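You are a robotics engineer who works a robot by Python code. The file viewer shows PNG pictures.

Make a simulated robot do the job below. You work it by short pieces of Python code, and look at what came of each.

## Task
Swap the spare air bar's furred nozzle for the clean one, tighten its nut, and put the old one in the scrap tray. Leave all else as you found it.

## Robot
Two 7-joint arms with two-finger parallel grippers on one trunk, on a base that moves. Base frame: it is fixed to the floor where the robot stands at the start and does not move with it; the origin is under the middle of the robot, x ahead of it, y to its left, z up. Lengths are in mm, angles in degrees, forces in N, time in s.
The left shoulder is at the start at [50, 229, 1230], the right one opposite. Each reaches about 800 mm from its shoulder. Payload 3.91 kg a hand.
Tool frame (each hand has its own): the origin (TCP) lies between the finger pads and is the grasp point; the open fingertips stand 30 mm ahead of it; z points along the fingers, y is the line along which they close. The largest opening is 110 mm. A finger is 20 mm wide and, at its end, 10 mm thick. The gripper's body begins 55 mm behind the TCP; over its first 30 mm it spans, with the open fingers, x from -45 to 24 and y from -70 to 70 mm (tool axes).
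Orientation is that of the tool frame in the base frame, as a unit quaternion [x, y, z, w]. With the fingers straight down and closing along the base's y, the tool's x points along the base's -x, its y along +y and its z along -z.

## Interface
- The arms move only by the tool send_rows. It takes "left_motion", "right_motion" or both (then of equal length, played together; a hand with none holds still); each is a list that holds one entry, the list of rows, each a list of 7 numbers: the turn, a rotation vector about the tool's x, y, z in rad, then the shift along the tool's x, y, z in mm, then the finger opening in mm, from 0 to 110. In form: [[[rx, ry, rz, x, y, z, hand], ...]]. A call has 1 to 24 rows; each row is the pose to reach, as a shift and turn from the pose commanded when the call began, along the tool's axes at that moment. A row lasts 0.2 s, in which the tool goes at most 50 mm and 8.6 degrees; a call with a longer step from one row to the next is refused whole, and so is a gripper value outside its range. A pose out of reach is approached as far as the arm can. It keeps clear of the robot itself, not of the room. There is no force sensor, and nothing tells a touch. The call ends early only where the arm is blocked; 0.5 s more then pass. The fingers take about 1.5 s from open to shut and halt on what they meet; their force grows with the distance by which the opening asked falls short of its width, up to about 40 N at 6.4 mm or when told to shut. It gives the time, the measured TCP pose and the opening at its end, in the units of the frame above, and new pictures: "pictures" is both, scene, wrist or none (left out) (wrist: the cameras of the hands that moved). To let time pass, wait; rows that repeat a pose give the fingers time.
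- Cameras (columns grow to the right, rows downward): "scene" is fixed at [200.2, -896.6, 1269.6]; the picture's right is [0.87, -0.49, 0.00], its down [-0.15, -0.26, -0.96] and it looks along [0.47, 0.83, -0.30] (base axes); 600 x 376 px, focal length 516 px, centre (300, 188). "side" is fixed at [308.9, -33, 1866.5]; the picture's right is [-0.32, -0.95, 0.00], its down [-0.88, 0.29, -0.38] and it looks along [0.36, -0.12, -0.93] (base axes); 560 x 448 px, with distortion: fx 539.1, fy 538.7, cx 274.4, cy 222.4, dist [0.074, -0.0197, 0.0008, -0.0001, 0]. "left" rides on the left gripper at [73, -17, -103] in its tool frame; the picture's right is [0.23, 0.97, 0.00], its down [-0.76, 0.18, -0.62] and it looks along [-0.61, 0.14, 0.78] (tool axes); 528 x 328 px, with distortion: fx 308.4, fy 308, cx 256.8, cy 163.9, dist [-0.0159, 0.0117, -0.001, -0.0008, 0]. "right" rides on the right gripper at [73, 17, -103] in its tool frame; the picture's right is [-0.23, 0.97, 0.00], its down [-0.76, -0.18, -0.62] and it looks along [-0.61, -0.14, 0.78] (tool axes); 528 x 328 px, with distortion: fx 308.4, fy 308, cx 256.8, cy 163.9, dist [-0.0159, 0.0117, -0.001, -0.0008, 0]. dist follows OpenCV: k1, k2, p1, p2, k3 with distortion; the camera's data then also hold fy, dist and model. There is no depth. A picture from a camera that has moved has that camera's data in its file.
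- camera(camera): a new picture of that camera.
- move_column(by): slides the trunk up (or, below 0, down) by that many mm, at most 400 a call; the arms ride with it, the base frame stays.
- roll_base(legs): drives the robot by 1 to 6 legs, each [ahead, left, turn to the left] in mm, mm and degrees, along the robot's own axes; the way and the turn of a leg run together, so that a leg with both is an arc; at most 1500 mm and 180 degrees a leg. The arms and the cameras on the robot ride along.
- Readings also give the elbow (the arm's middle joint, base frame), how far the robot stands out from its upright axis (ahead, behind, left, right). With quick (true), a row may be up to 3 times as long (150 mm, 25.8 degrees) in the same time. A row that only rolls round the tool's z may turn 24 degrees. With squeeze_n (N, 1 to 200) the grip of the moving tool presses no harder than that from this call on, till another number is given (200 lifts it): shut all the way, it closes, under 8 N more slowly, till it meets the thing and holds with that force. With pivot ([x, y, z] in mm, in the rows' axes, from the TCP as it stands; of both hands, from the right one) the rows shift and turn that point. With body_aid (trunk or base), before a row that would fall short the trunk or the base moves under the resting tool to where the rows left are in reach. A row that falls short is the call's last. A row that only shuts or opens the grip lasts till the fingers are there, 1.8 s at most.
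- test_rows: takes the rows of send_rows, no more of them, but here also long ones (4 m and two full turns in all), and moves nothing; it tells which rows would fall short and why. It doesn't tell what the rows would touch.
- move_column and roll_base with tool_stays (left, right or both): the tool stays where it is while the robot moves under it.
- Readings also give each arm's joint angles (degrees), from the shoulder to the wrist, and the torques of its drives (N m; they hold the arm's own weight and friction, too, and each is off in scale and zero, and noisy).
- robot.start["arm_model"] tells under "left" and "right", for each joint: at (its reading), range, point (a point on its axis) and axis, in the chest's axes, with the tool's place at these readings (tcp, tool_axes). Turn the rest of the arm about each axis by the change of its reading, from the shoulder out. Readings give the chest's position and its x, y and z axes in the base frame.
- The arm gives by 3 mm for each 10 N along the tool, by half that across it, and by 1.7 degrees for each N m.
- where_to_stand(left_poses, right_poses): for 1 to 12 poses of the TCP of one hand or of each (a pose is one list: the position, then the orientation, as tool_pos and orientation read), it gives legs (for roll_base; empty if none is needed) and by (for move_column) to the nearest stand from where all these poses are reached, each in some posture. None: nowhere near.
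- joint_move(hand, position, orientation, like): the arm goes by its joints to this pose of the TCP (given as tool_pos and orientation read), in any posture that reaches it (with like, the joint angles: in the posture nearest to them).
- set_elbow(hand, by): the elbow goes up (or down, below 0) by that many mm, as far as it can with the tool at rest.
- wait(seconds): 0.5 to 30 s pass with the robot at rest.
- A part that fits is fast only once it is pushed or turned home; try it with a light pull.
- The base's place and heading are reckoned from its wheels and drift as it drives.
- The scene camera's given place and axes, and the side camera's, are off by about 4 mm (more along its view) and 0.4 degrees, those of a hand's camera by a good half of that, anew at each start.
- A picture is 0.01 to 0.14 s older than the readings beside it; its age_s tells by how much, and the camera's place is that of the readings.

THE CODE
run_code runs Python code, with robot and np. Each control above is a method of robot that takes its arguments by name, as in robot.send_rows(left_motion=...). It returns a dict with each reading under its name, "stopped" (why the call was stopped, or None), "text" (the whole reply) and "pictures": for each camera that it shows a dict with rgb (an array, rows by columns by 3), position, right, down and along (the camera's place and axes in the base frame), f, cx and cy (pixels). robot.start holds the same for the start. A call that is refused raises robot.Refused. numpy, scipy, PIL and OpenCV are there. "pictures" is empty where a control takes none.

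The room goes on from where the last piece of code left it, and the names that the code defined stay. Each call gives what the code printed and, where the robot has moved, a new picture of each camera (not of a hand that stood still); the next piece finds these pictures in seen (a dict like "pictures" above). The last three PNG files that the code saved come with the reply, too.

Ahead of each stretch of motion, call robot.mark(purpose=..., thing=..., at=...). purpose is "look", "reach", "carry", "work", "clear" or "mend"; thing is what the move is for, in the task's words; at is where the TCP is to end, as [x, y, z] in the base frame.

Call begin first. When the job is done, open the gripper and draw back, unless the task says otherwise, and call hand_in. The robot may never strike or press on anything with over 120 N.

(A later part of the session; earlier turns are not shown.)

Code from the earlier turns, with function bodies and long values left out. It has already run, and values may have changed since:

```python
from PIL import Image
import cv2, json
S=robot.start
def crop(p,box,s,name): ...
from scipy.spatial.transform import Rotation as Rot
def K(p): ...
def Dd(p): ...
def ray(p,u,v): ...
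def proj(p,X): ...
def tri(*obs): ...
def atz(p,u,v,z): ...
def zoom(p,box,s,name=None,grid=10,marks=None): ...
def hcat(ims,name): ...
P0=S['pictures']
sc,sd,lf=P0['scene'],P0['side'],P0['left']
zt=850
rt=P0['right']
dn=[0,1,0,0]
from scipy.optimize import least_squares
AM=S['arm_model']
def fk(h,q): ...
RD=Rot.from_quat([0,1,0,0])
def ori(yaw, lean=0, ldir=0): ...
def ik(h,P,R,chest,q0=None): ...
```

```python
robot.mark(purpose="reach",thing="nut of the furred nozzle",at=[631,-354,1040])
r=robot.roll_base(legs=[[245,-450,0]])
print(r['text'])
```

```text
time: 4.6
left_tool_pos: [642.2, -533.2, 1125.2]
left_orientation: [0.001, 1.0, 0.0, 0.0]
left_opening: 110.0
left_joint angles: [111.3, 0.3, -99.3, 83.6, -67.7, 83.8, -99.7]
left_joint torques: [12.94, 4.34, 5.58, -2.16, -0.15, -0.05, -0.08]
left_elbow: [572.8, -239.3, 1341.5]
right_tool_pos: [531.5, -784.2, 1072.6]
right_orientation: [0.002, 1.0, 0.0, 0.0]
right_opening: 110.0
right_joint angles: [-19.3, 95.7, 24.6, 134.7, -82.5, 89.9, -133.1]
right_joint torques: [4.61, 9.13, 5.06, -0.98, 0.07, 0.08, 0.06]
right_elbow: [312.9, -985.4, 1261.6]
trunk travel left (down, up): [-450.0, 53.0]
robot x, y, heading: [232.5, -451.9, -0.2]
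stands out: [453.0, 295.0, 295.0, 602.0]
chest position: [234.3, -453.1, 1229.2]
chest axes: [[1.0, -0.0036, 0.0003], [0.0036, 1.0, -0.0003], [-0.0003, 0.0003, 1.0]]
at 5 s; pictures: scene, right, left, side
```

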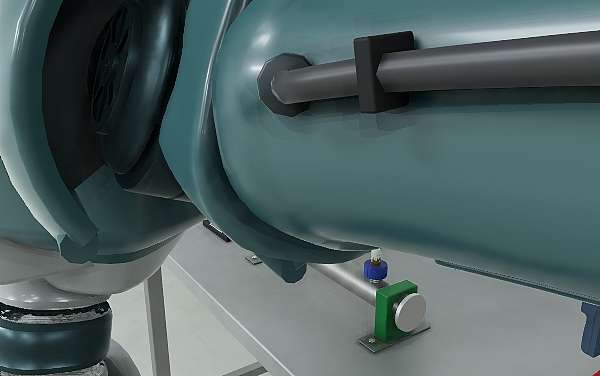

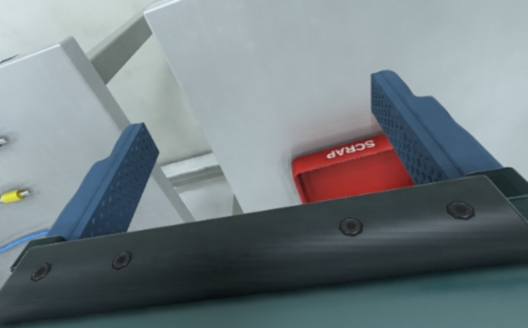

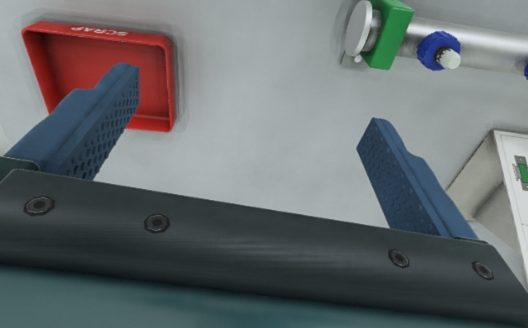

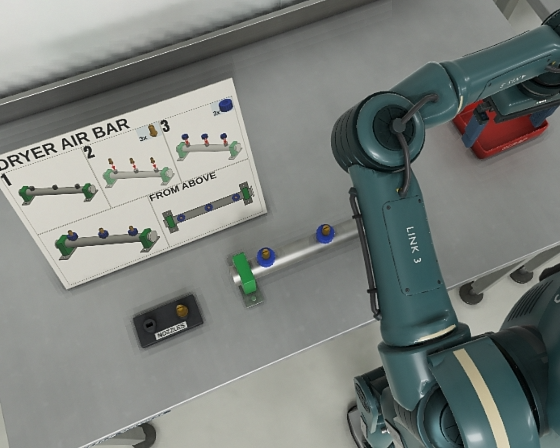

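```python
log=[]
def keep(tag,pics,r):
    d={'tag':tag,'pics':pics,'r':r,'cmd':{h:(cmd[h][0].copy(),cmd[h][1]) for h in cmd}};log.append(d);return d
cmd={'left':[np.array(r['left_tool_pos'],float),ori(-0.2)],'right':[np.array(r['right_tool_pos'],float),ori(-0.2)]}
opn={'left':110.,'right':110.}
V1=keep('stand',dict(seen),r)
l1=seen['left']
hcat([zoom(l1,(405,20,475,85),12),zoom(l1,(330,0,425,80),9)],'a.png')
hcat([zoom(l1,(110,55,150,115),12),zoom(l1,(348,108,398,165),12)],'b.png')
r1=seen['right']
hcat([zoom(r1,(115,115,170,175),12),zoom(r1,(360,60,410,120),12)],'c.png')
print(proj(l1,[[631,-354,967],[631,-354,942.5],[606.8,-390.3,922.5],[662.8,-385.9,923]]))
def minjerk(n):
    t=np.arange(1,n+1)/n
    return t*t*(3-2*t)
def rel(h,P,R,o):
    P0,R0=cmd[h]
    return list((R0.inv()*R).as_rotvec())+list(R0.inv().apply(np.array(P,float)-P0))+[float(o)]
def line(h,P,R,o,n,frm=None,ease=True):
    Pa,Ra,oa=(cmd[h][0],cmd[h][1],opn[h]) if frm is None else frm
    s=minjerk(n) if ease else np.arange(1,n+1)/n
    w=(Ra.inv()*R).as_rotvec()
    return [(Pa+(np.array(P,float)-Pa)*k,Ra*Rot.from_rotvec(w*k),oa+(o-oa)*k) for k in s]
def rows(h,ps): return [[rel(h,*p) for p in ps]]
def brief(r,hs):
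    for h in hs:
        P=np.array(r[h+'_tool_pos']);R=Rot.from_quat(r[h+'_orientation'])
        print(h,'pos',P,'err',(P-cmd[h][0]).round(1),'rot err',np.degrees((R*cmd[h][1].inv()).as_rotvec()).round(2),'open',r[h+'_opening'])
        print('   q',r[h+'_joint angles'],'tq',r[h+'_joint torques'],'elbow',r[h+'_elbow'])
    print('t',r['time'],'stopped',r['stopped'],'chest',r['chest position'])
def go(left=None,right=None,pictures='wrist',quiet=False,**kw):
    a={};ps={'left':left,'right':right};hs=[h for h in ps if ps[h]]
    n=max(len(ps[h]) for h in hs)
    for h in hs:
        ps[h]=ps[h]+[ps[h][-1]]*(n-len(ps[h]));a[h+'_motion']=rows(h,ps[h])
    r=robot.send_rows(pictures=pictures,**a,**kw)
    for h in hs:
        cmd[h]=[np.array(ps[h][-1][0],float),ps[h][-1][1]];opn[h]=ps[h][-1][2]
    if r['stopped']: print('STOPPED',r['text'])
    if not quiet: brief(r,hs)
    return r
pl=line('left',[600,-60,1090],ori(95),50,18)
print(robot.test_rows(left_motion=rows('left',pl))['text'])
ch=np.array([233,-452,1230.])
for y in (0,90,180,-90):
    print(y,ik('right',[631,-354,1040],ori(y),ch,[90,10,-95,70,-90,80,0]))
print(ik('right',[631,-354,956],ori(90),ch,[90,10,-95,70,-90,80,150]))
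print(ik('left',[745,-660,895],ori(135,30,-45),ch),ik('left',[740,-655,895],ori(135,35,-45),ch))
```

```text
[[459.05  72.57]
 [445.71  62.42]
 [416.29  20.83]
 [391.46  78.12]]
every row is in reach
0 (array([ 93.,  -2., -94.,  85., -86.,  87., -94.]), 0.0, array([ 592., -652., 1247.]))
90 (array([ 110.,   -6., -112.,   85.,  -66.,   69.,  172.]), 0.0, array([ 573., -632., 1329.]))
180 (array([ 93.,  -2., -94.,  85., -86.,  87.,  86.]), 0.0, array([ 592., -652., 1247.]))
-90 (array([ 93.,  -2., -94.,  85., -86.,  87.,  -4.]), 0.0, array([ 592., -652., 1247.]))
(array([  68.,   -3.,  -81.,   83., -113.,   97.,  172.]), 0.0, array([ 571., -647., 1119.]))
(array([  74.,  -16., -103.,   51., -114.,   48.,   34.]), 0.0, array([ 562., -328., 1144.])) (array([  74.,  -12., -104.,   59., -123.,   44.,   43.]), 0.0, array([ 569., -307., 1142.]))
at 5 s; pictures: scene, side, a.png, b.png, c.png
```

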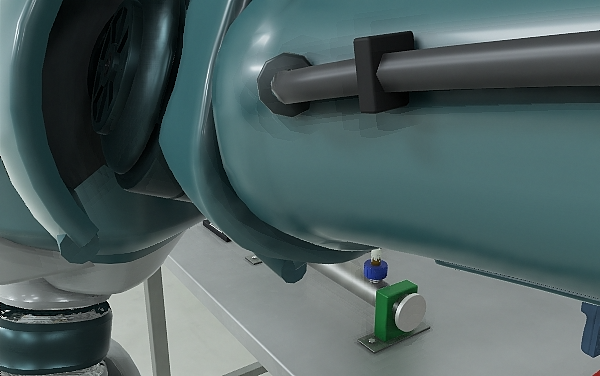

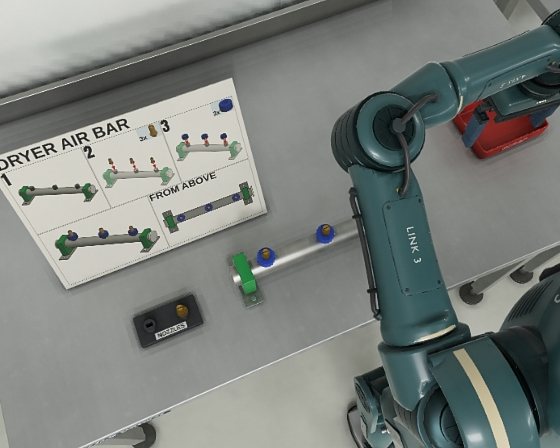

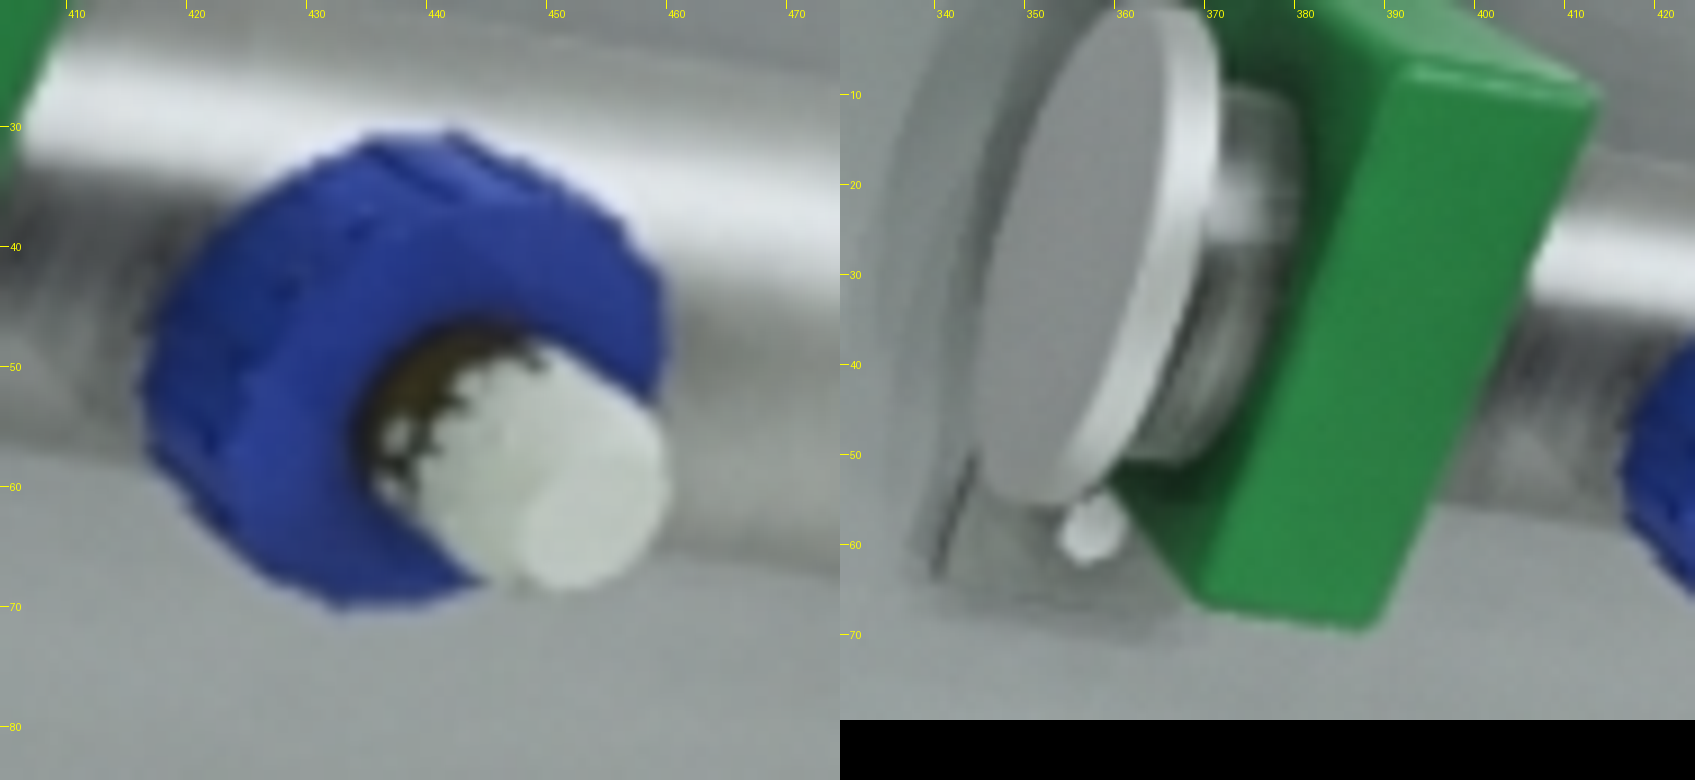

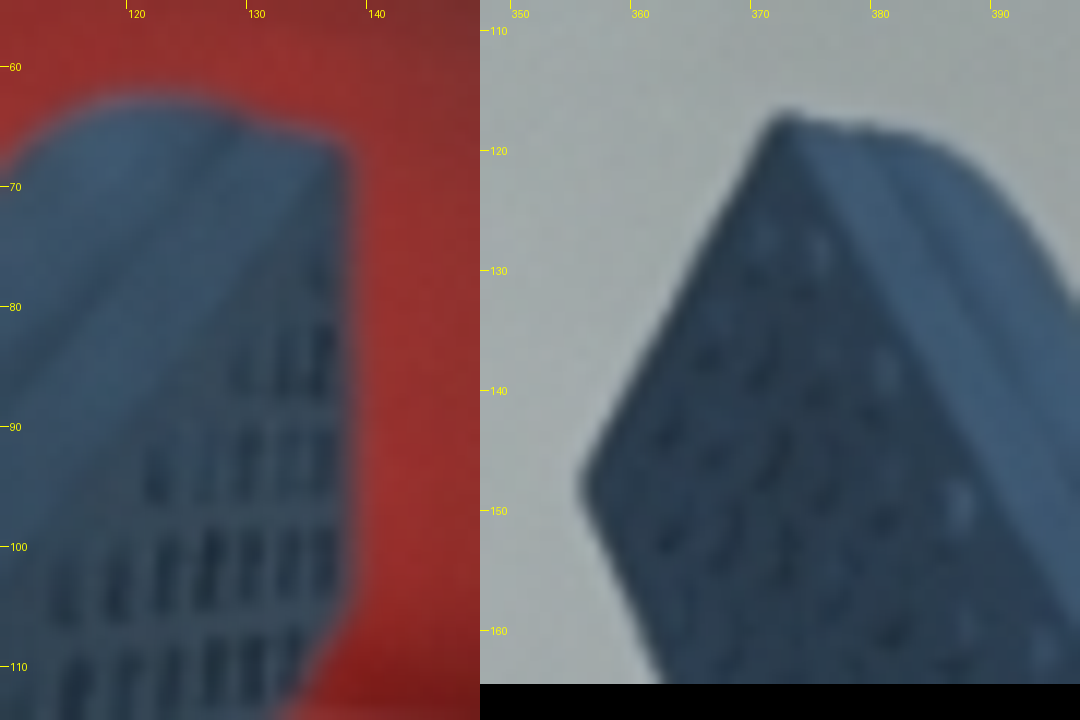

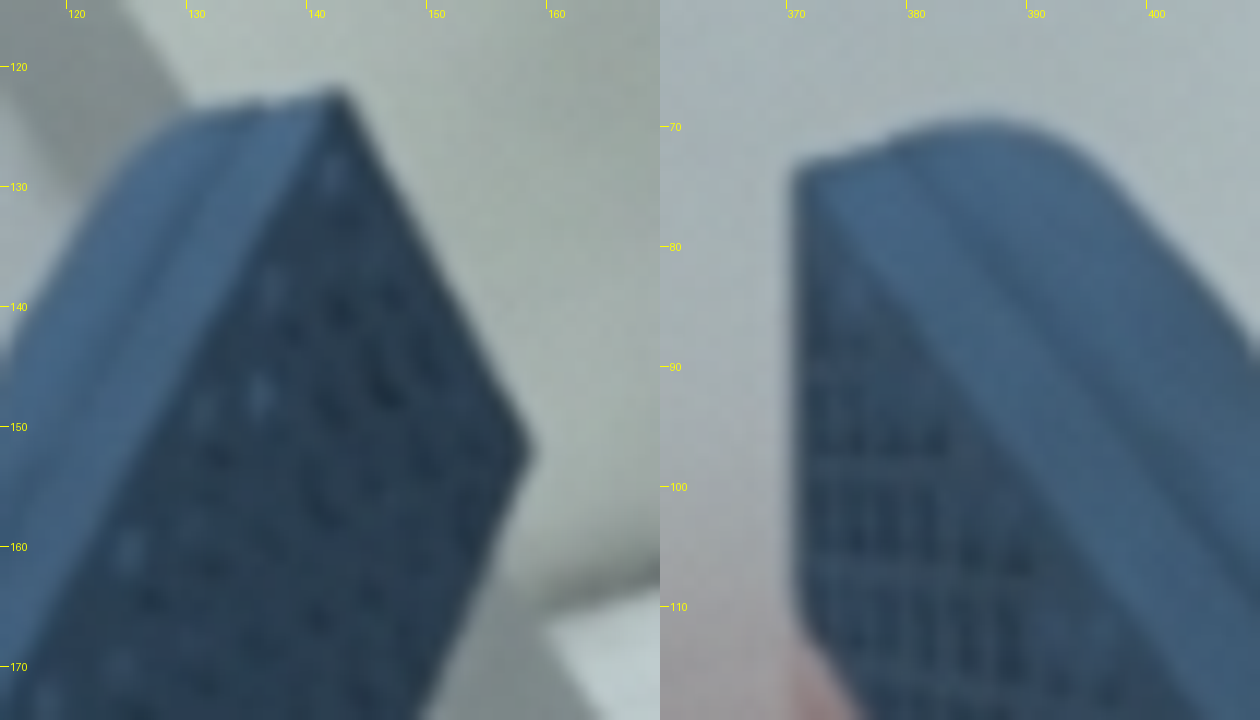

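```python
def nominal(h):
    s=-1 if h=='left' else 1
    al=np.array([-0.606,-s*0.142,0.7827]);al/=np.linalg.norm(al)
    ri=np.array([-s*0.228,0.9737,0]);ri-=al*(ri@al);ri/=np.linalg.norm(ri)
    return np.array([73,s*17.1,-103.3]),np.stack([ri,np.cross(al,ri),al],1)
INT={k:l1[k] for k in('f','fy','cx','cy','dist')}
cal={'left':np.zeros(6),'right':np.zeros(6)}
def camat(h,P,R,c=None):
    c=cal[h] if c is None else c
    p,M=nominal(h);M=M@Rot.from_rotvec(np.radians(c[3:])).as_matrix();Rm=R.as_matrix();M=Rm@M
    return dict(INT,position=np.array(P,float)+Rm@(p+c[:3]),right=M[:,0],down=M[:,1],along=M[:,2])
FC=np.array([[10,-55,30],[-10,-55,30],[10,55,30],[-10,55,30.]])
fo={'left':np.array([[138.7,66.3],[139.3,104.5],[372.3,116.3],[355.3,148]]),'right':np.array([[143,121.3],[159.3,152],[370.3,73],[370.5,111]])}
I=Rot.identity()
for h in fo:
    f=lambda c:np.r_[(proj(camat(h,[0,0,0],I,c),FC)-fo[h]).ravel()/0.4,c[:3]/2.,c[3:]/0.2]
    s=least_squares(f,np.zeros(6));cal[h]=s.x;print(h,s.x,s.fun[:8]*0.4)
c=camat('left',r['left_tool_pos'],ori(-0.2))
print('tip',atz(c,453.5,62.5,967),'nut top',atz(c,441.5,52,942.5),'green',atz(c,412.8,10,922.5),atz(c,388.7,69.5,922.5),atz(c,369.5,67,922.5))
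print('tray',[atz(c,u,v,890) for u,v in[(21,25),(171,35),(175,132)]])
robot.mark(purpose="clear",thing="left hand out of the way of the nut",at=[600,-60,1090])
r=go(left=pl)
keep('leftwait',r['pictures'],r);
```

```text
left [-2.64  0.7   2.17 -0.15 -0.11  0.02] [ 0.35 -0.97 -0.04  1.09 -0.05 -0.43 -0.32  0.45]
right [ 0.66  0.72  0.54 -0.04  0.06 -0.1 ] [-0.15 -0.4   0.35  0.5  -0.05 -0.4  -0.1   0.35]
tip [ 628. -364.  967.] nut top [ 627.1 -363.2  942.5] green [ 603.3 -397.7  922.5] [ 658.9 -392.2  922.5] [ 660.9 -412.4  922.5]
tray [array([ 709.9, -767. ,  890. ]), array([ 685.4, -615.9,  890. ]), array([ 806.3, -604.3,  890. ])]
left pos [ 601.1  -60.6 1088.1] err [ 1.1 -0.6 -1.9] rot err [-0.08  0.08  0.11] open 50.3
   q [125.1, 83.0, -118.5, 115.6, -83.4, 93.8, -52.9] tq [6.19, -7.59, 5.83, -1.32, -0.2, -0.08, -0.16] elbow [339.4, 84.8, 1253.5]
t 8.6 stopped None chest [235.4, -452.7, 1231.0]
at 9 s; pictures: scene, left, side
```

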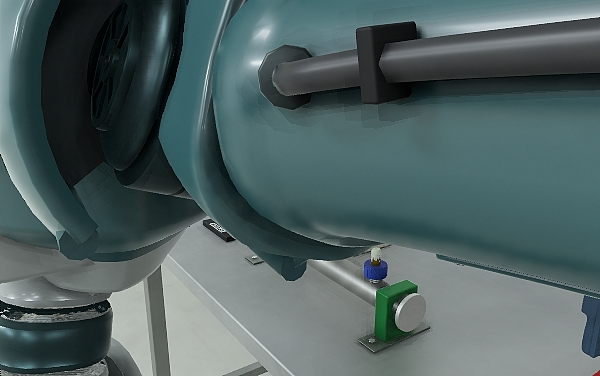

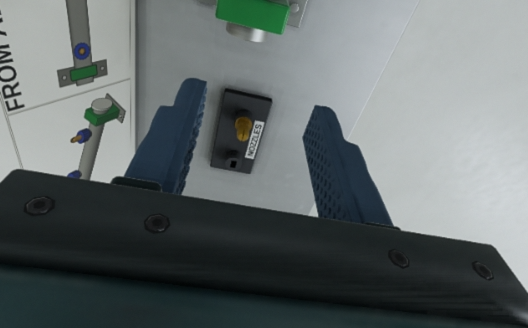

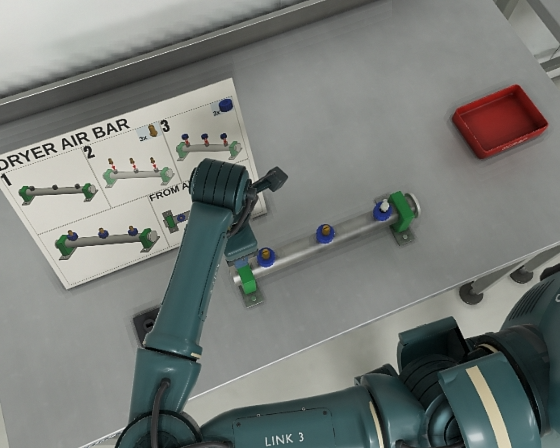

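```python
robot.mark(purpose="reach",thing="nut of the furred nozzle",at=[627,-363,957])
P=[627,-363,1060];R=ori(225)
r=robot.joint_move(hand='right',position=P,orientation=list(R.as_quat()),like=[93,-2,-94,85,-86,87,41])
cmd['right']=[np.array(P,float),R];brief(r,['right'])
pc=robot.camera(camera='right')
print(pc.keys())
keep('hover1',pc['pictures'],r)
p=pc['pictures']['right']
Image.fromarray(p['rgb']).resize((1584,984),Image.BICUBIC).save('a.png')
print(proj(camat('right',*cmd['right']),[[627,-363,967],[627,-363,942.5]]))
```

```text
right pos [ 627.7 -365.1 1061.3] err [ 0.7 -2.1  1.3] rot err [ 0.26 -0.02  0.03] open 110.0
   q [95.6, -0.1, -91.6, 87.3, -84.3, 88.6, 42.0] tq [12.4, 0.38, 6.08, -1.13, -0.02, 0.14, 0.05] elbow [592.7, -665.9, 1254.6]
t 12.9 stopped None chest [233.8, -451.5, 1225.3]
dict_keys(['stopped', 'text', 'taken', 'pictures'])
[[255.79  67.59]
 [255.88  54.62]]
at 13 s; pictures: scene, right, side, a.png
```

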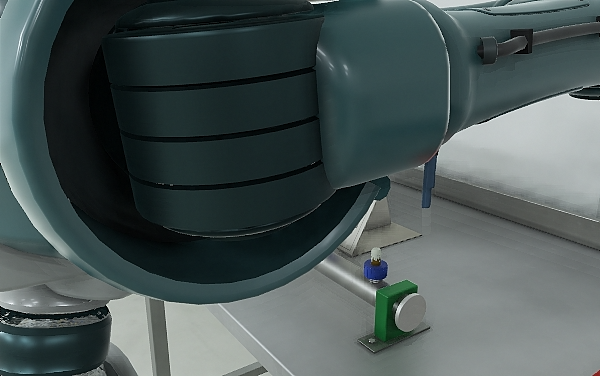

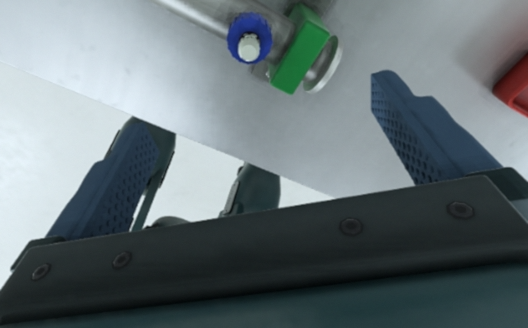

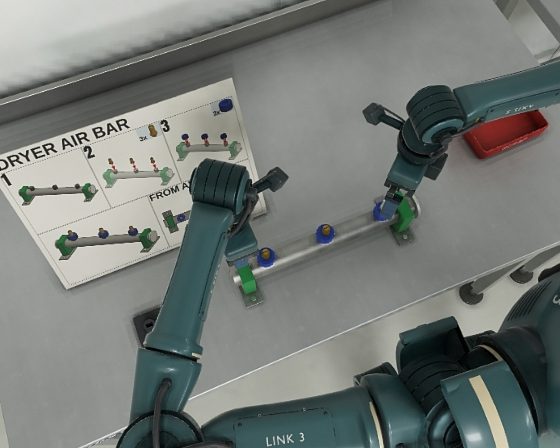

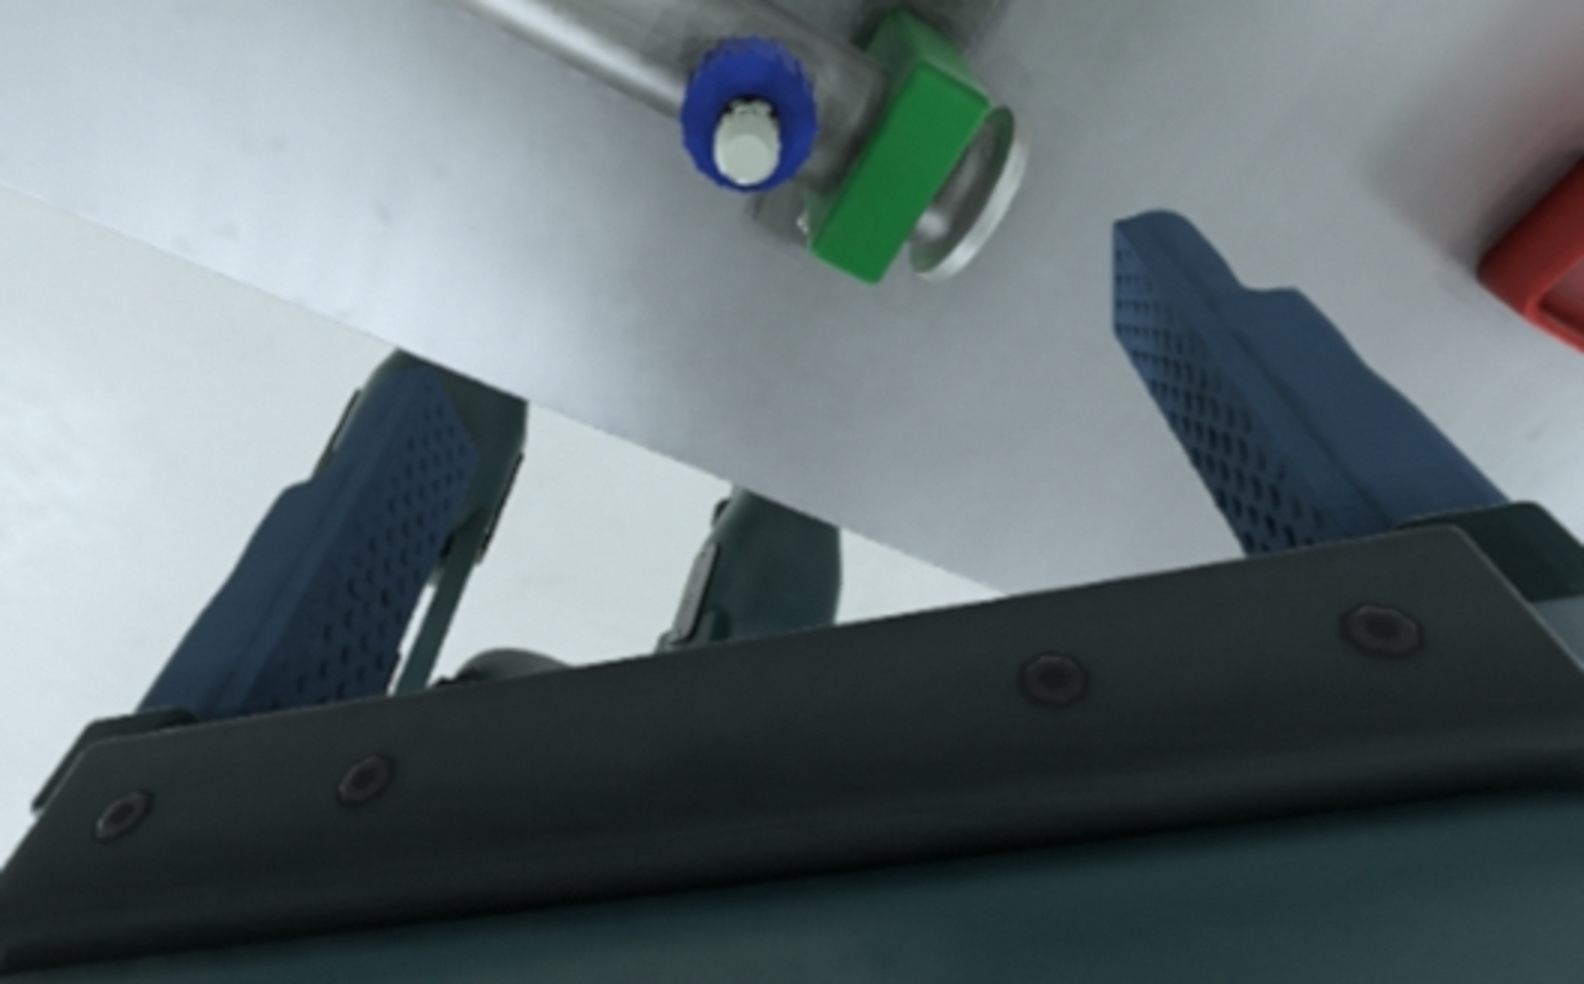

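```python
hcat([zoom(p,(222,5,280,70),12),zoom(p,(262,0,345,100),9)],'a.png')
cR=camat('right',*cmd['right']);cRm=camat('right',r['right_tool_pos'],Rot.from_quat(r['right_orientation']))
cL=camat('left',V1['r']['left_tool_pos'],ori(-0.2))
print(p['position'],cR['position'],p['along'],cR['along'])
for c in (cR,cRm):
    print('tip',tri((cL,453.5,62.5),(c,248.3,52)),'nut top',tri((cL,441.5,52),(c,249.3,40.5)))
    print('green',tri((cL,412.8,10),(c,269.5,82.3)),tri((cL,388.7,69.5),(c,307.5,20)),tri((cL,369.5,67),(c,329.3,34)),tri((cL,392,7),(c,291,94)))
    print('atz',atz(c,248.3,52,967),atz(c,249.3,40.5,942.5),atz(c,269.5,82.3,922.5),atz(c,307.5,20,922.5),atz(c,329.3,34,922.5),atz(c,291,94,922.5))
```

```text
[ 691.2 -324.7 1163.9] [ 691.68 -323.51 1162.76] [-0.53 -0.33 -0.78] [-0.53 -0.33 -0.78]
tip (array([ 630.1, -355.6,  955.7]), [0.4, 0.4]) nut top (array([ 629.6, -355.5,  930.6]), [0.2, 0.2])
green (array([ 604.1, -391.5,  910.8]), [0.5, 0.5]) (array([ 661.4, -387.5,  913.5]), [0.1, 0.1]) (array([ 662.9, -408.2,  913.8]), [0.7, 0.7]) (array([ 605.9, -412.8,  913.1]), [0.6, 0.6])
atz [ 633.1 -353.7  967. ] [ 632.9 -354.   942.5] [ 607.7 -388.1  922.5] [ 662.4 -385.2  922.5] [ 663.3 -405.   922.5] [ 608.6 -409.2  922.5]
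tip (array([ 630.3, -357. ,  957. ]), [0.2, 0.2]) nut top (array([ 629.8, -356.8,  932. ]), [0.7, 0.7])
green (array([ 604.4, -392.6,  912.3]), [0.1, 0.1]) (array([ 661.6, -388.6,  914.9]), [0.6, 0.6]) (array([ 663.1, -409.2,  915.3]), [0.0, 0.0]) (array([ 606.2, -413.8,  914.6]), [0.1, 0.1])
atz [ 633.4 -355.6  967. ] [ 633.3 -355.7  942.5] [ 608.1 -389.9  922.5] [ 663.  -386.9  922.5] [ 663.9 -406.8  922.5] [ 609.  -411.1  922.5]
at 13 s; pictures: a.png
```

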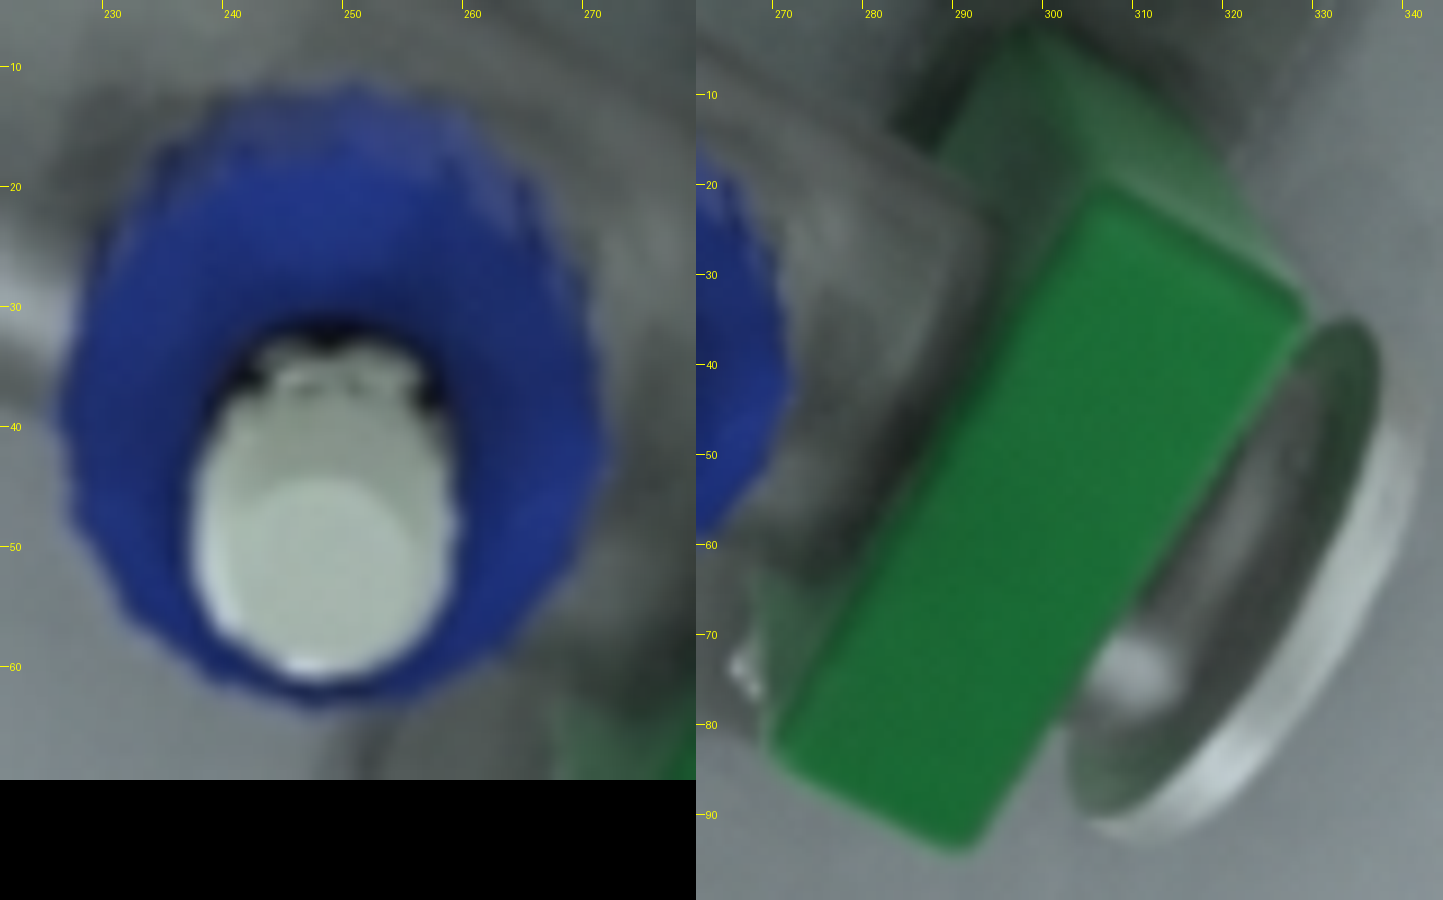

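```python
def trap(n):
    if n<4: return np.arange(1,n+1)/n
    v=np.ones(n);v[0]=v[-1]=0.5
    return np.cumsum(v)/v.sum()
def line(h,P,R,o,n=None,frm=None,vmax=45,prof=trap):
    Pa,Ra,oa=(cmd[h][0],cmd[h][1],opn[h]) if frm is None else frm
    w=(Ra.inv()*R).as_rotvec();d=np.array(P,float)-Pa
    if n is None: n=int(np.ceil(max(np.linalg.norm(d)/vmax,np.degrees(np.linalg.norm(w))/8.4)))+1
    return [(Pa+d*k,Ra*Rot.from_rotvec(w*k),oa+(o-oa)*k) for k in prof(n)]
H1=log[-1]
ps=line('right',[630,-356,985],ori(105),60)
print(len(ps),robot.test_rows(right_motion=rows('right',ps))['text'])
r=go(right=ps)
H2=keep('hover2',r['pictures'],r)
p=r['pictures']['right']
print(proj(camat('right',*cmd['right']),[[630,-356,956],[630,-356,931]]))
zoom(p,(180,0,360,150),8,'a.png');
```

```text
16 every row is in reach
right pos [ 630.9 -355.8  985.2] err [0.9 0.2 0.2] rot err [-0.   -0.   -0.21] open 60.1
   q [90.4, -2.5, -99.5, 84.3, -88.7, 80.6, 161.6] tq [12.02, -0.28, 5.78, -0.54, 0.0, 0.03, -0.04] elbow [591.3, -649.1, 1224.0]
t 16.8 stopped None chest [233.9, -451.3, 1225.3]
[[255.44 117.15]
 [255.6   94.3 ]]
at 17 s; pictures: scene, right, side, a.png
```

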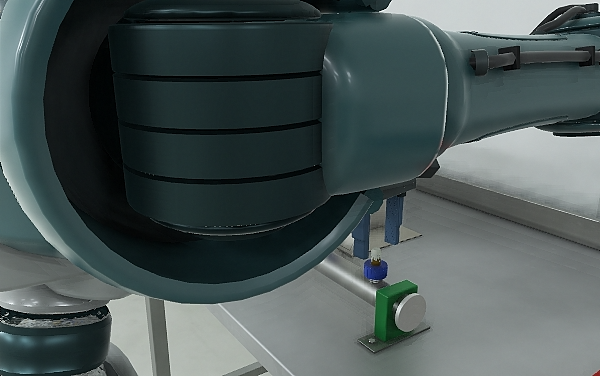

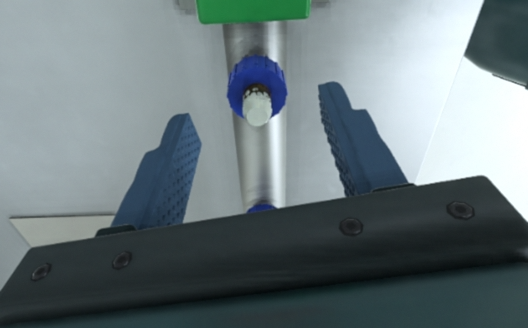

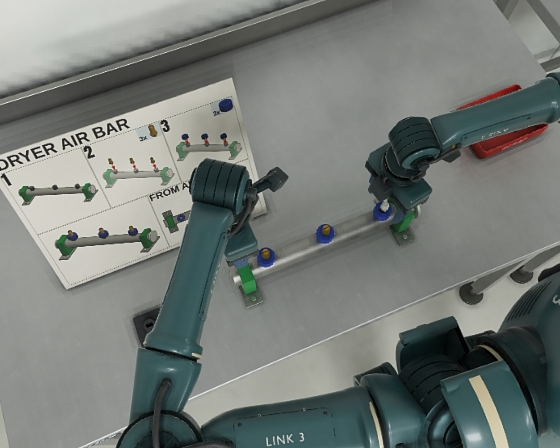

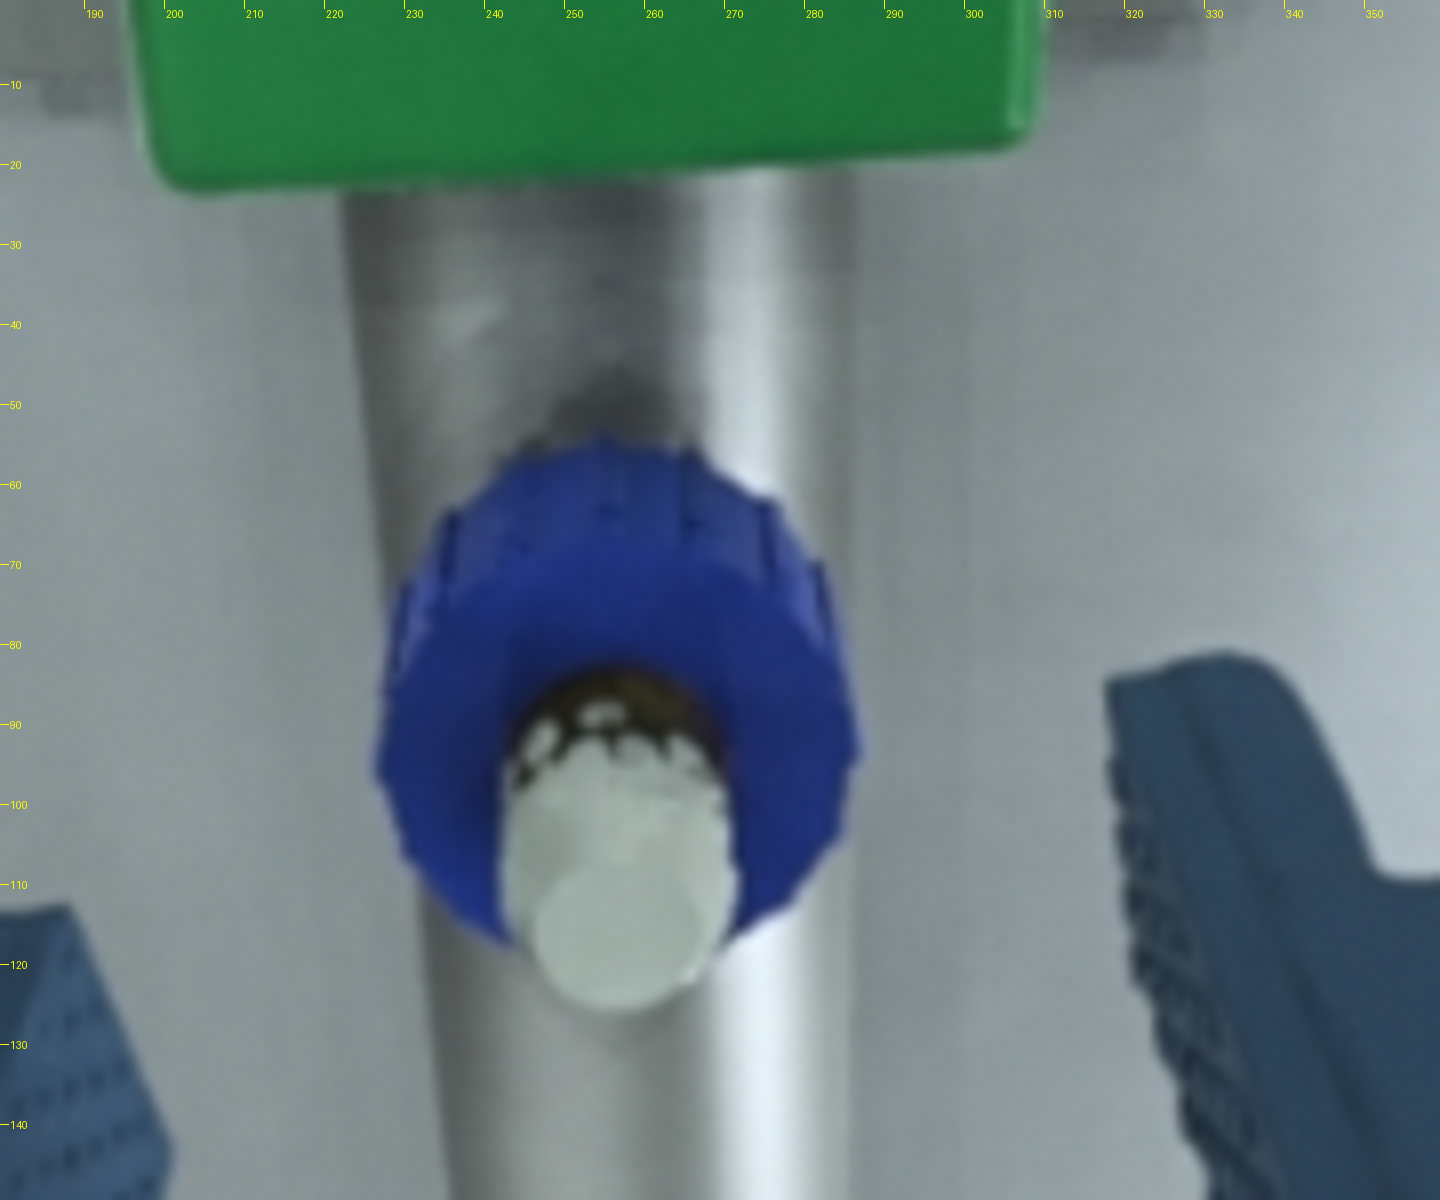

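```python
from scipy.spatial import ConvexHull
def blue_edge(rgb,seed,up=4,rad=60):
    im=cv2.resize(rgb.astype(np.float32),None,fx=up,fy=up,interpolation=cv2.INTER_CUBIC)
    s=(im[...,2]-im[...,1])
    m=((s>28)&(im[...,2]>1.5*im[...,1])).astype(np.uint8)
    n,lab=cv2.connectedComponents(m)
    best=None
    for i in range(1,n):
        ys,xs=np.nonzero(lab==i)
        if len(xs)<300: continue
        d=np.hypot(xs.mean()/up-seed[0],ys.mean()/up-seed[1])
        if best is None or d<best[0]: best=(d,i)
    mm=(lab==best[1]).astype(np.uint8)
    c=max(cv2.findContours(mm,cv2.RETR_EXTERNAL,cv2.CHAIN_APPROX_NONE)[0],key=len)[:,0].astype(float)
    hull=cv2.convexHull(c.astype(np.float32))
    k=[cv2.pointPolygonTest(hull,(float(a),float(b)),True)<1.3*up for a,b in c]
    return ((c[k]+.5)/up-.5)[::3]
TH=np.linspace(0,2*np.pi,72,endpoint=False)
def circ(x,y,z,r): return np.c_[x+r*np.cos(TH),y+r*np.sin(TH),np.full(len(TH),z)]
def sil_d(cam,pts3,e):
    h=ConvexHull(proj(cam,pts3)).equations
    return (e@h[:,:2].T+h[:,2]).max(1)
c1=camat('right',*H1['cmd']['right']);c2=camat('right',*H2['cmd']['right'])
E=[(cL,blue_edge(V1['pics']['left']['rgb'],(438,50))),(c1,blue_edge(H1['pics']['right']['rgb'],(249,38))),(c2,blue_edge(H2['pics']['right']['rgb'],(256,85)))]
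def fitnut(E,x0=[630,-356,931,911,17]):
    f=lambda x:np.concatenate([sil_d(c,np.r_[circ(x[0],x[1],x[2],x[4]),circ(x[0],x[1],x[3],x[4])],e) for c,e in E])
    s=least_squares(f,x0,loss='soft_l1',f_scale=0.5,diff_step=1e-5);return s.x,np.std(s.fun)
print(fitnut(E));print(fitnut(E[1:]));print(fitnut([E[0],E[2]]))
print('tip',tri((cL,453.5,62.5),(c1,248.3,52),(c2,256.6,115.7)),tri((c1,248.3,52),(c2,256.6,115.7)))
print('green',tri((cL,412.8,10),(c1,269.5,82.3),(c2,308.5,18)),tri((cL,388.7,69.5),(c1,307.5,20),(c2,199,24)))
x,_=fitnut(E)
hcat([zoom(H2['pics']['right'],(215,45,300,135),10,marks=np.r_[proj(c2,circ(*x[:3],x[4])),proj(c2,circ(x[0],x[1],x[3],x[4]))]),zoom(H2['pics']['right'],(215,45,300,135),10,marks=E[2][1])],'a.png')
zoom(seen['scene'],(340,200,420,300),10,'b.png');
```

```text
(array([ 629.58, -355.97,  931.62,  916.21,   16.17]), np.float64(0.6249996377166835))
(array([ 629.43, -355.89,  931.33,  915.72,   16.19]), np.float64(0.48369194394812814))
(array([ 629.63, -358.  ,  935.62,  919.88,   15.72]), np.float64(0.4950578499177202))
tip (array([ 629.8, -355.8,  955.2]), [0.7, 0.4, 0.6]) (array([ 629.3, -355.7,  954.1]), [0.1, 0.1])
green (array([ 603.7, -391.5,  910.9]), [0.9, 0.3, 0.8]) (array([ 661.3, -387.4,  913.6]), [0.3, 0.1, 0.4])
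at 17 s; pictures: a.png, b.png
```

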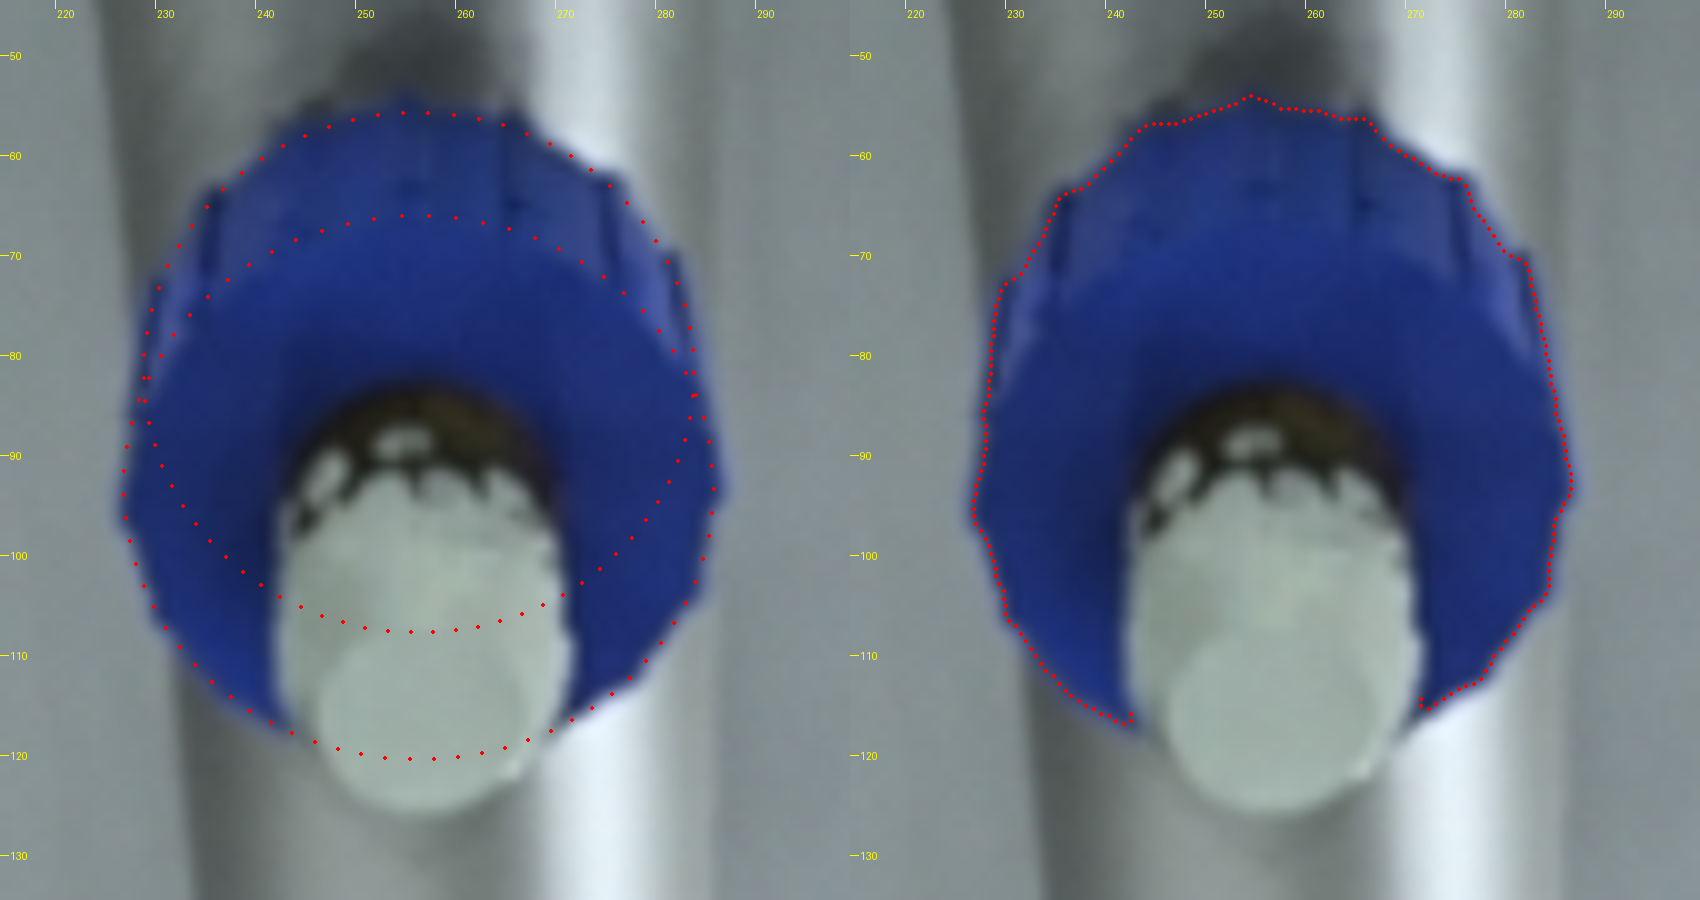

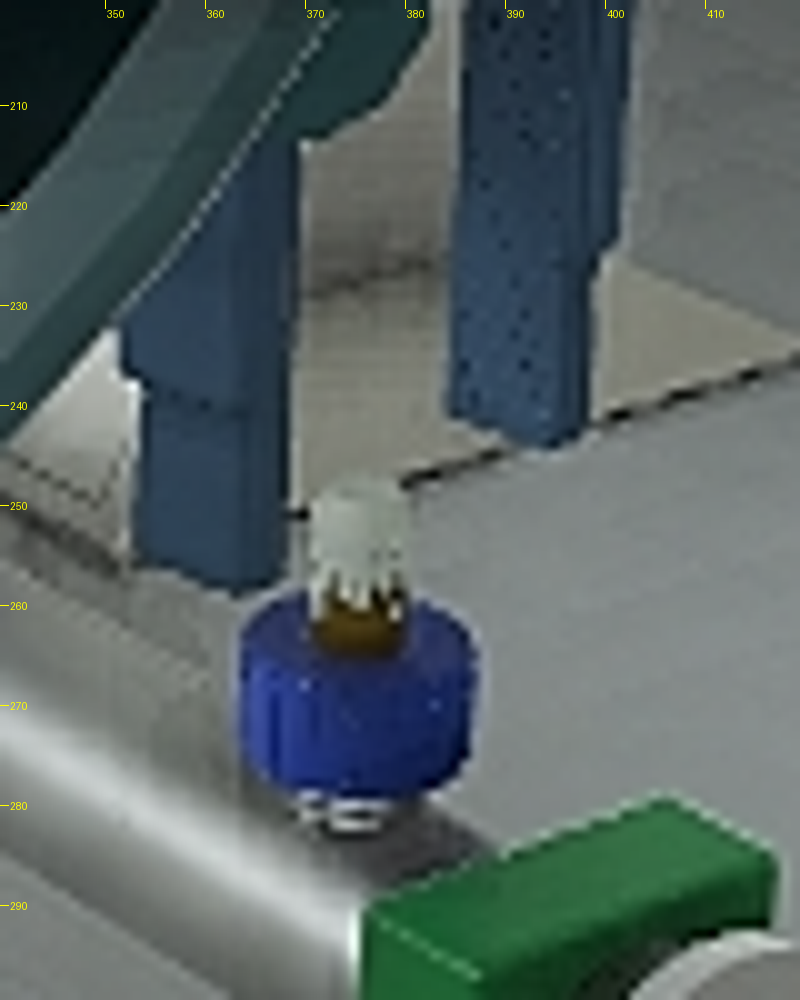

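```python
NX,NY,NZ=629.5,-355.9,947.
r=go(right=line('right',[NX,NY,NZ],ori(105),42,n=4))
H3=keep('atnut',r['pictures'],r)
p=r['pictures']['right'];c3=camat('right',*cmd['right'])
scn=robot.camera(camera='scene')['pictures']['scene']
hcat([zoom(p,(180,50,340,200),7,marks=proj(c3,circ(NX,NY,931.5,16.2))),zoom(scn,(340,215,420,315),8)],'a.png')
```

```text
right pos [ 630.  -355.   948.2] err [0.5 0.9 1.2] rot err [-0.   -0.   -0.21] open 42.0
   q [86.7, -3.2, -102.5, 82.7, -91.7, 77.4, 161.4] tq [12.1, -0.51, 5.95, -0.04, 0.02, 0.07, 0.07] elbow [590.9, -646.4, 1203.6]
t 17.9 stopped None chest [233.8, -451.4, 1225.3]
at 18 s; pictures: scene, right, side, a.png
```

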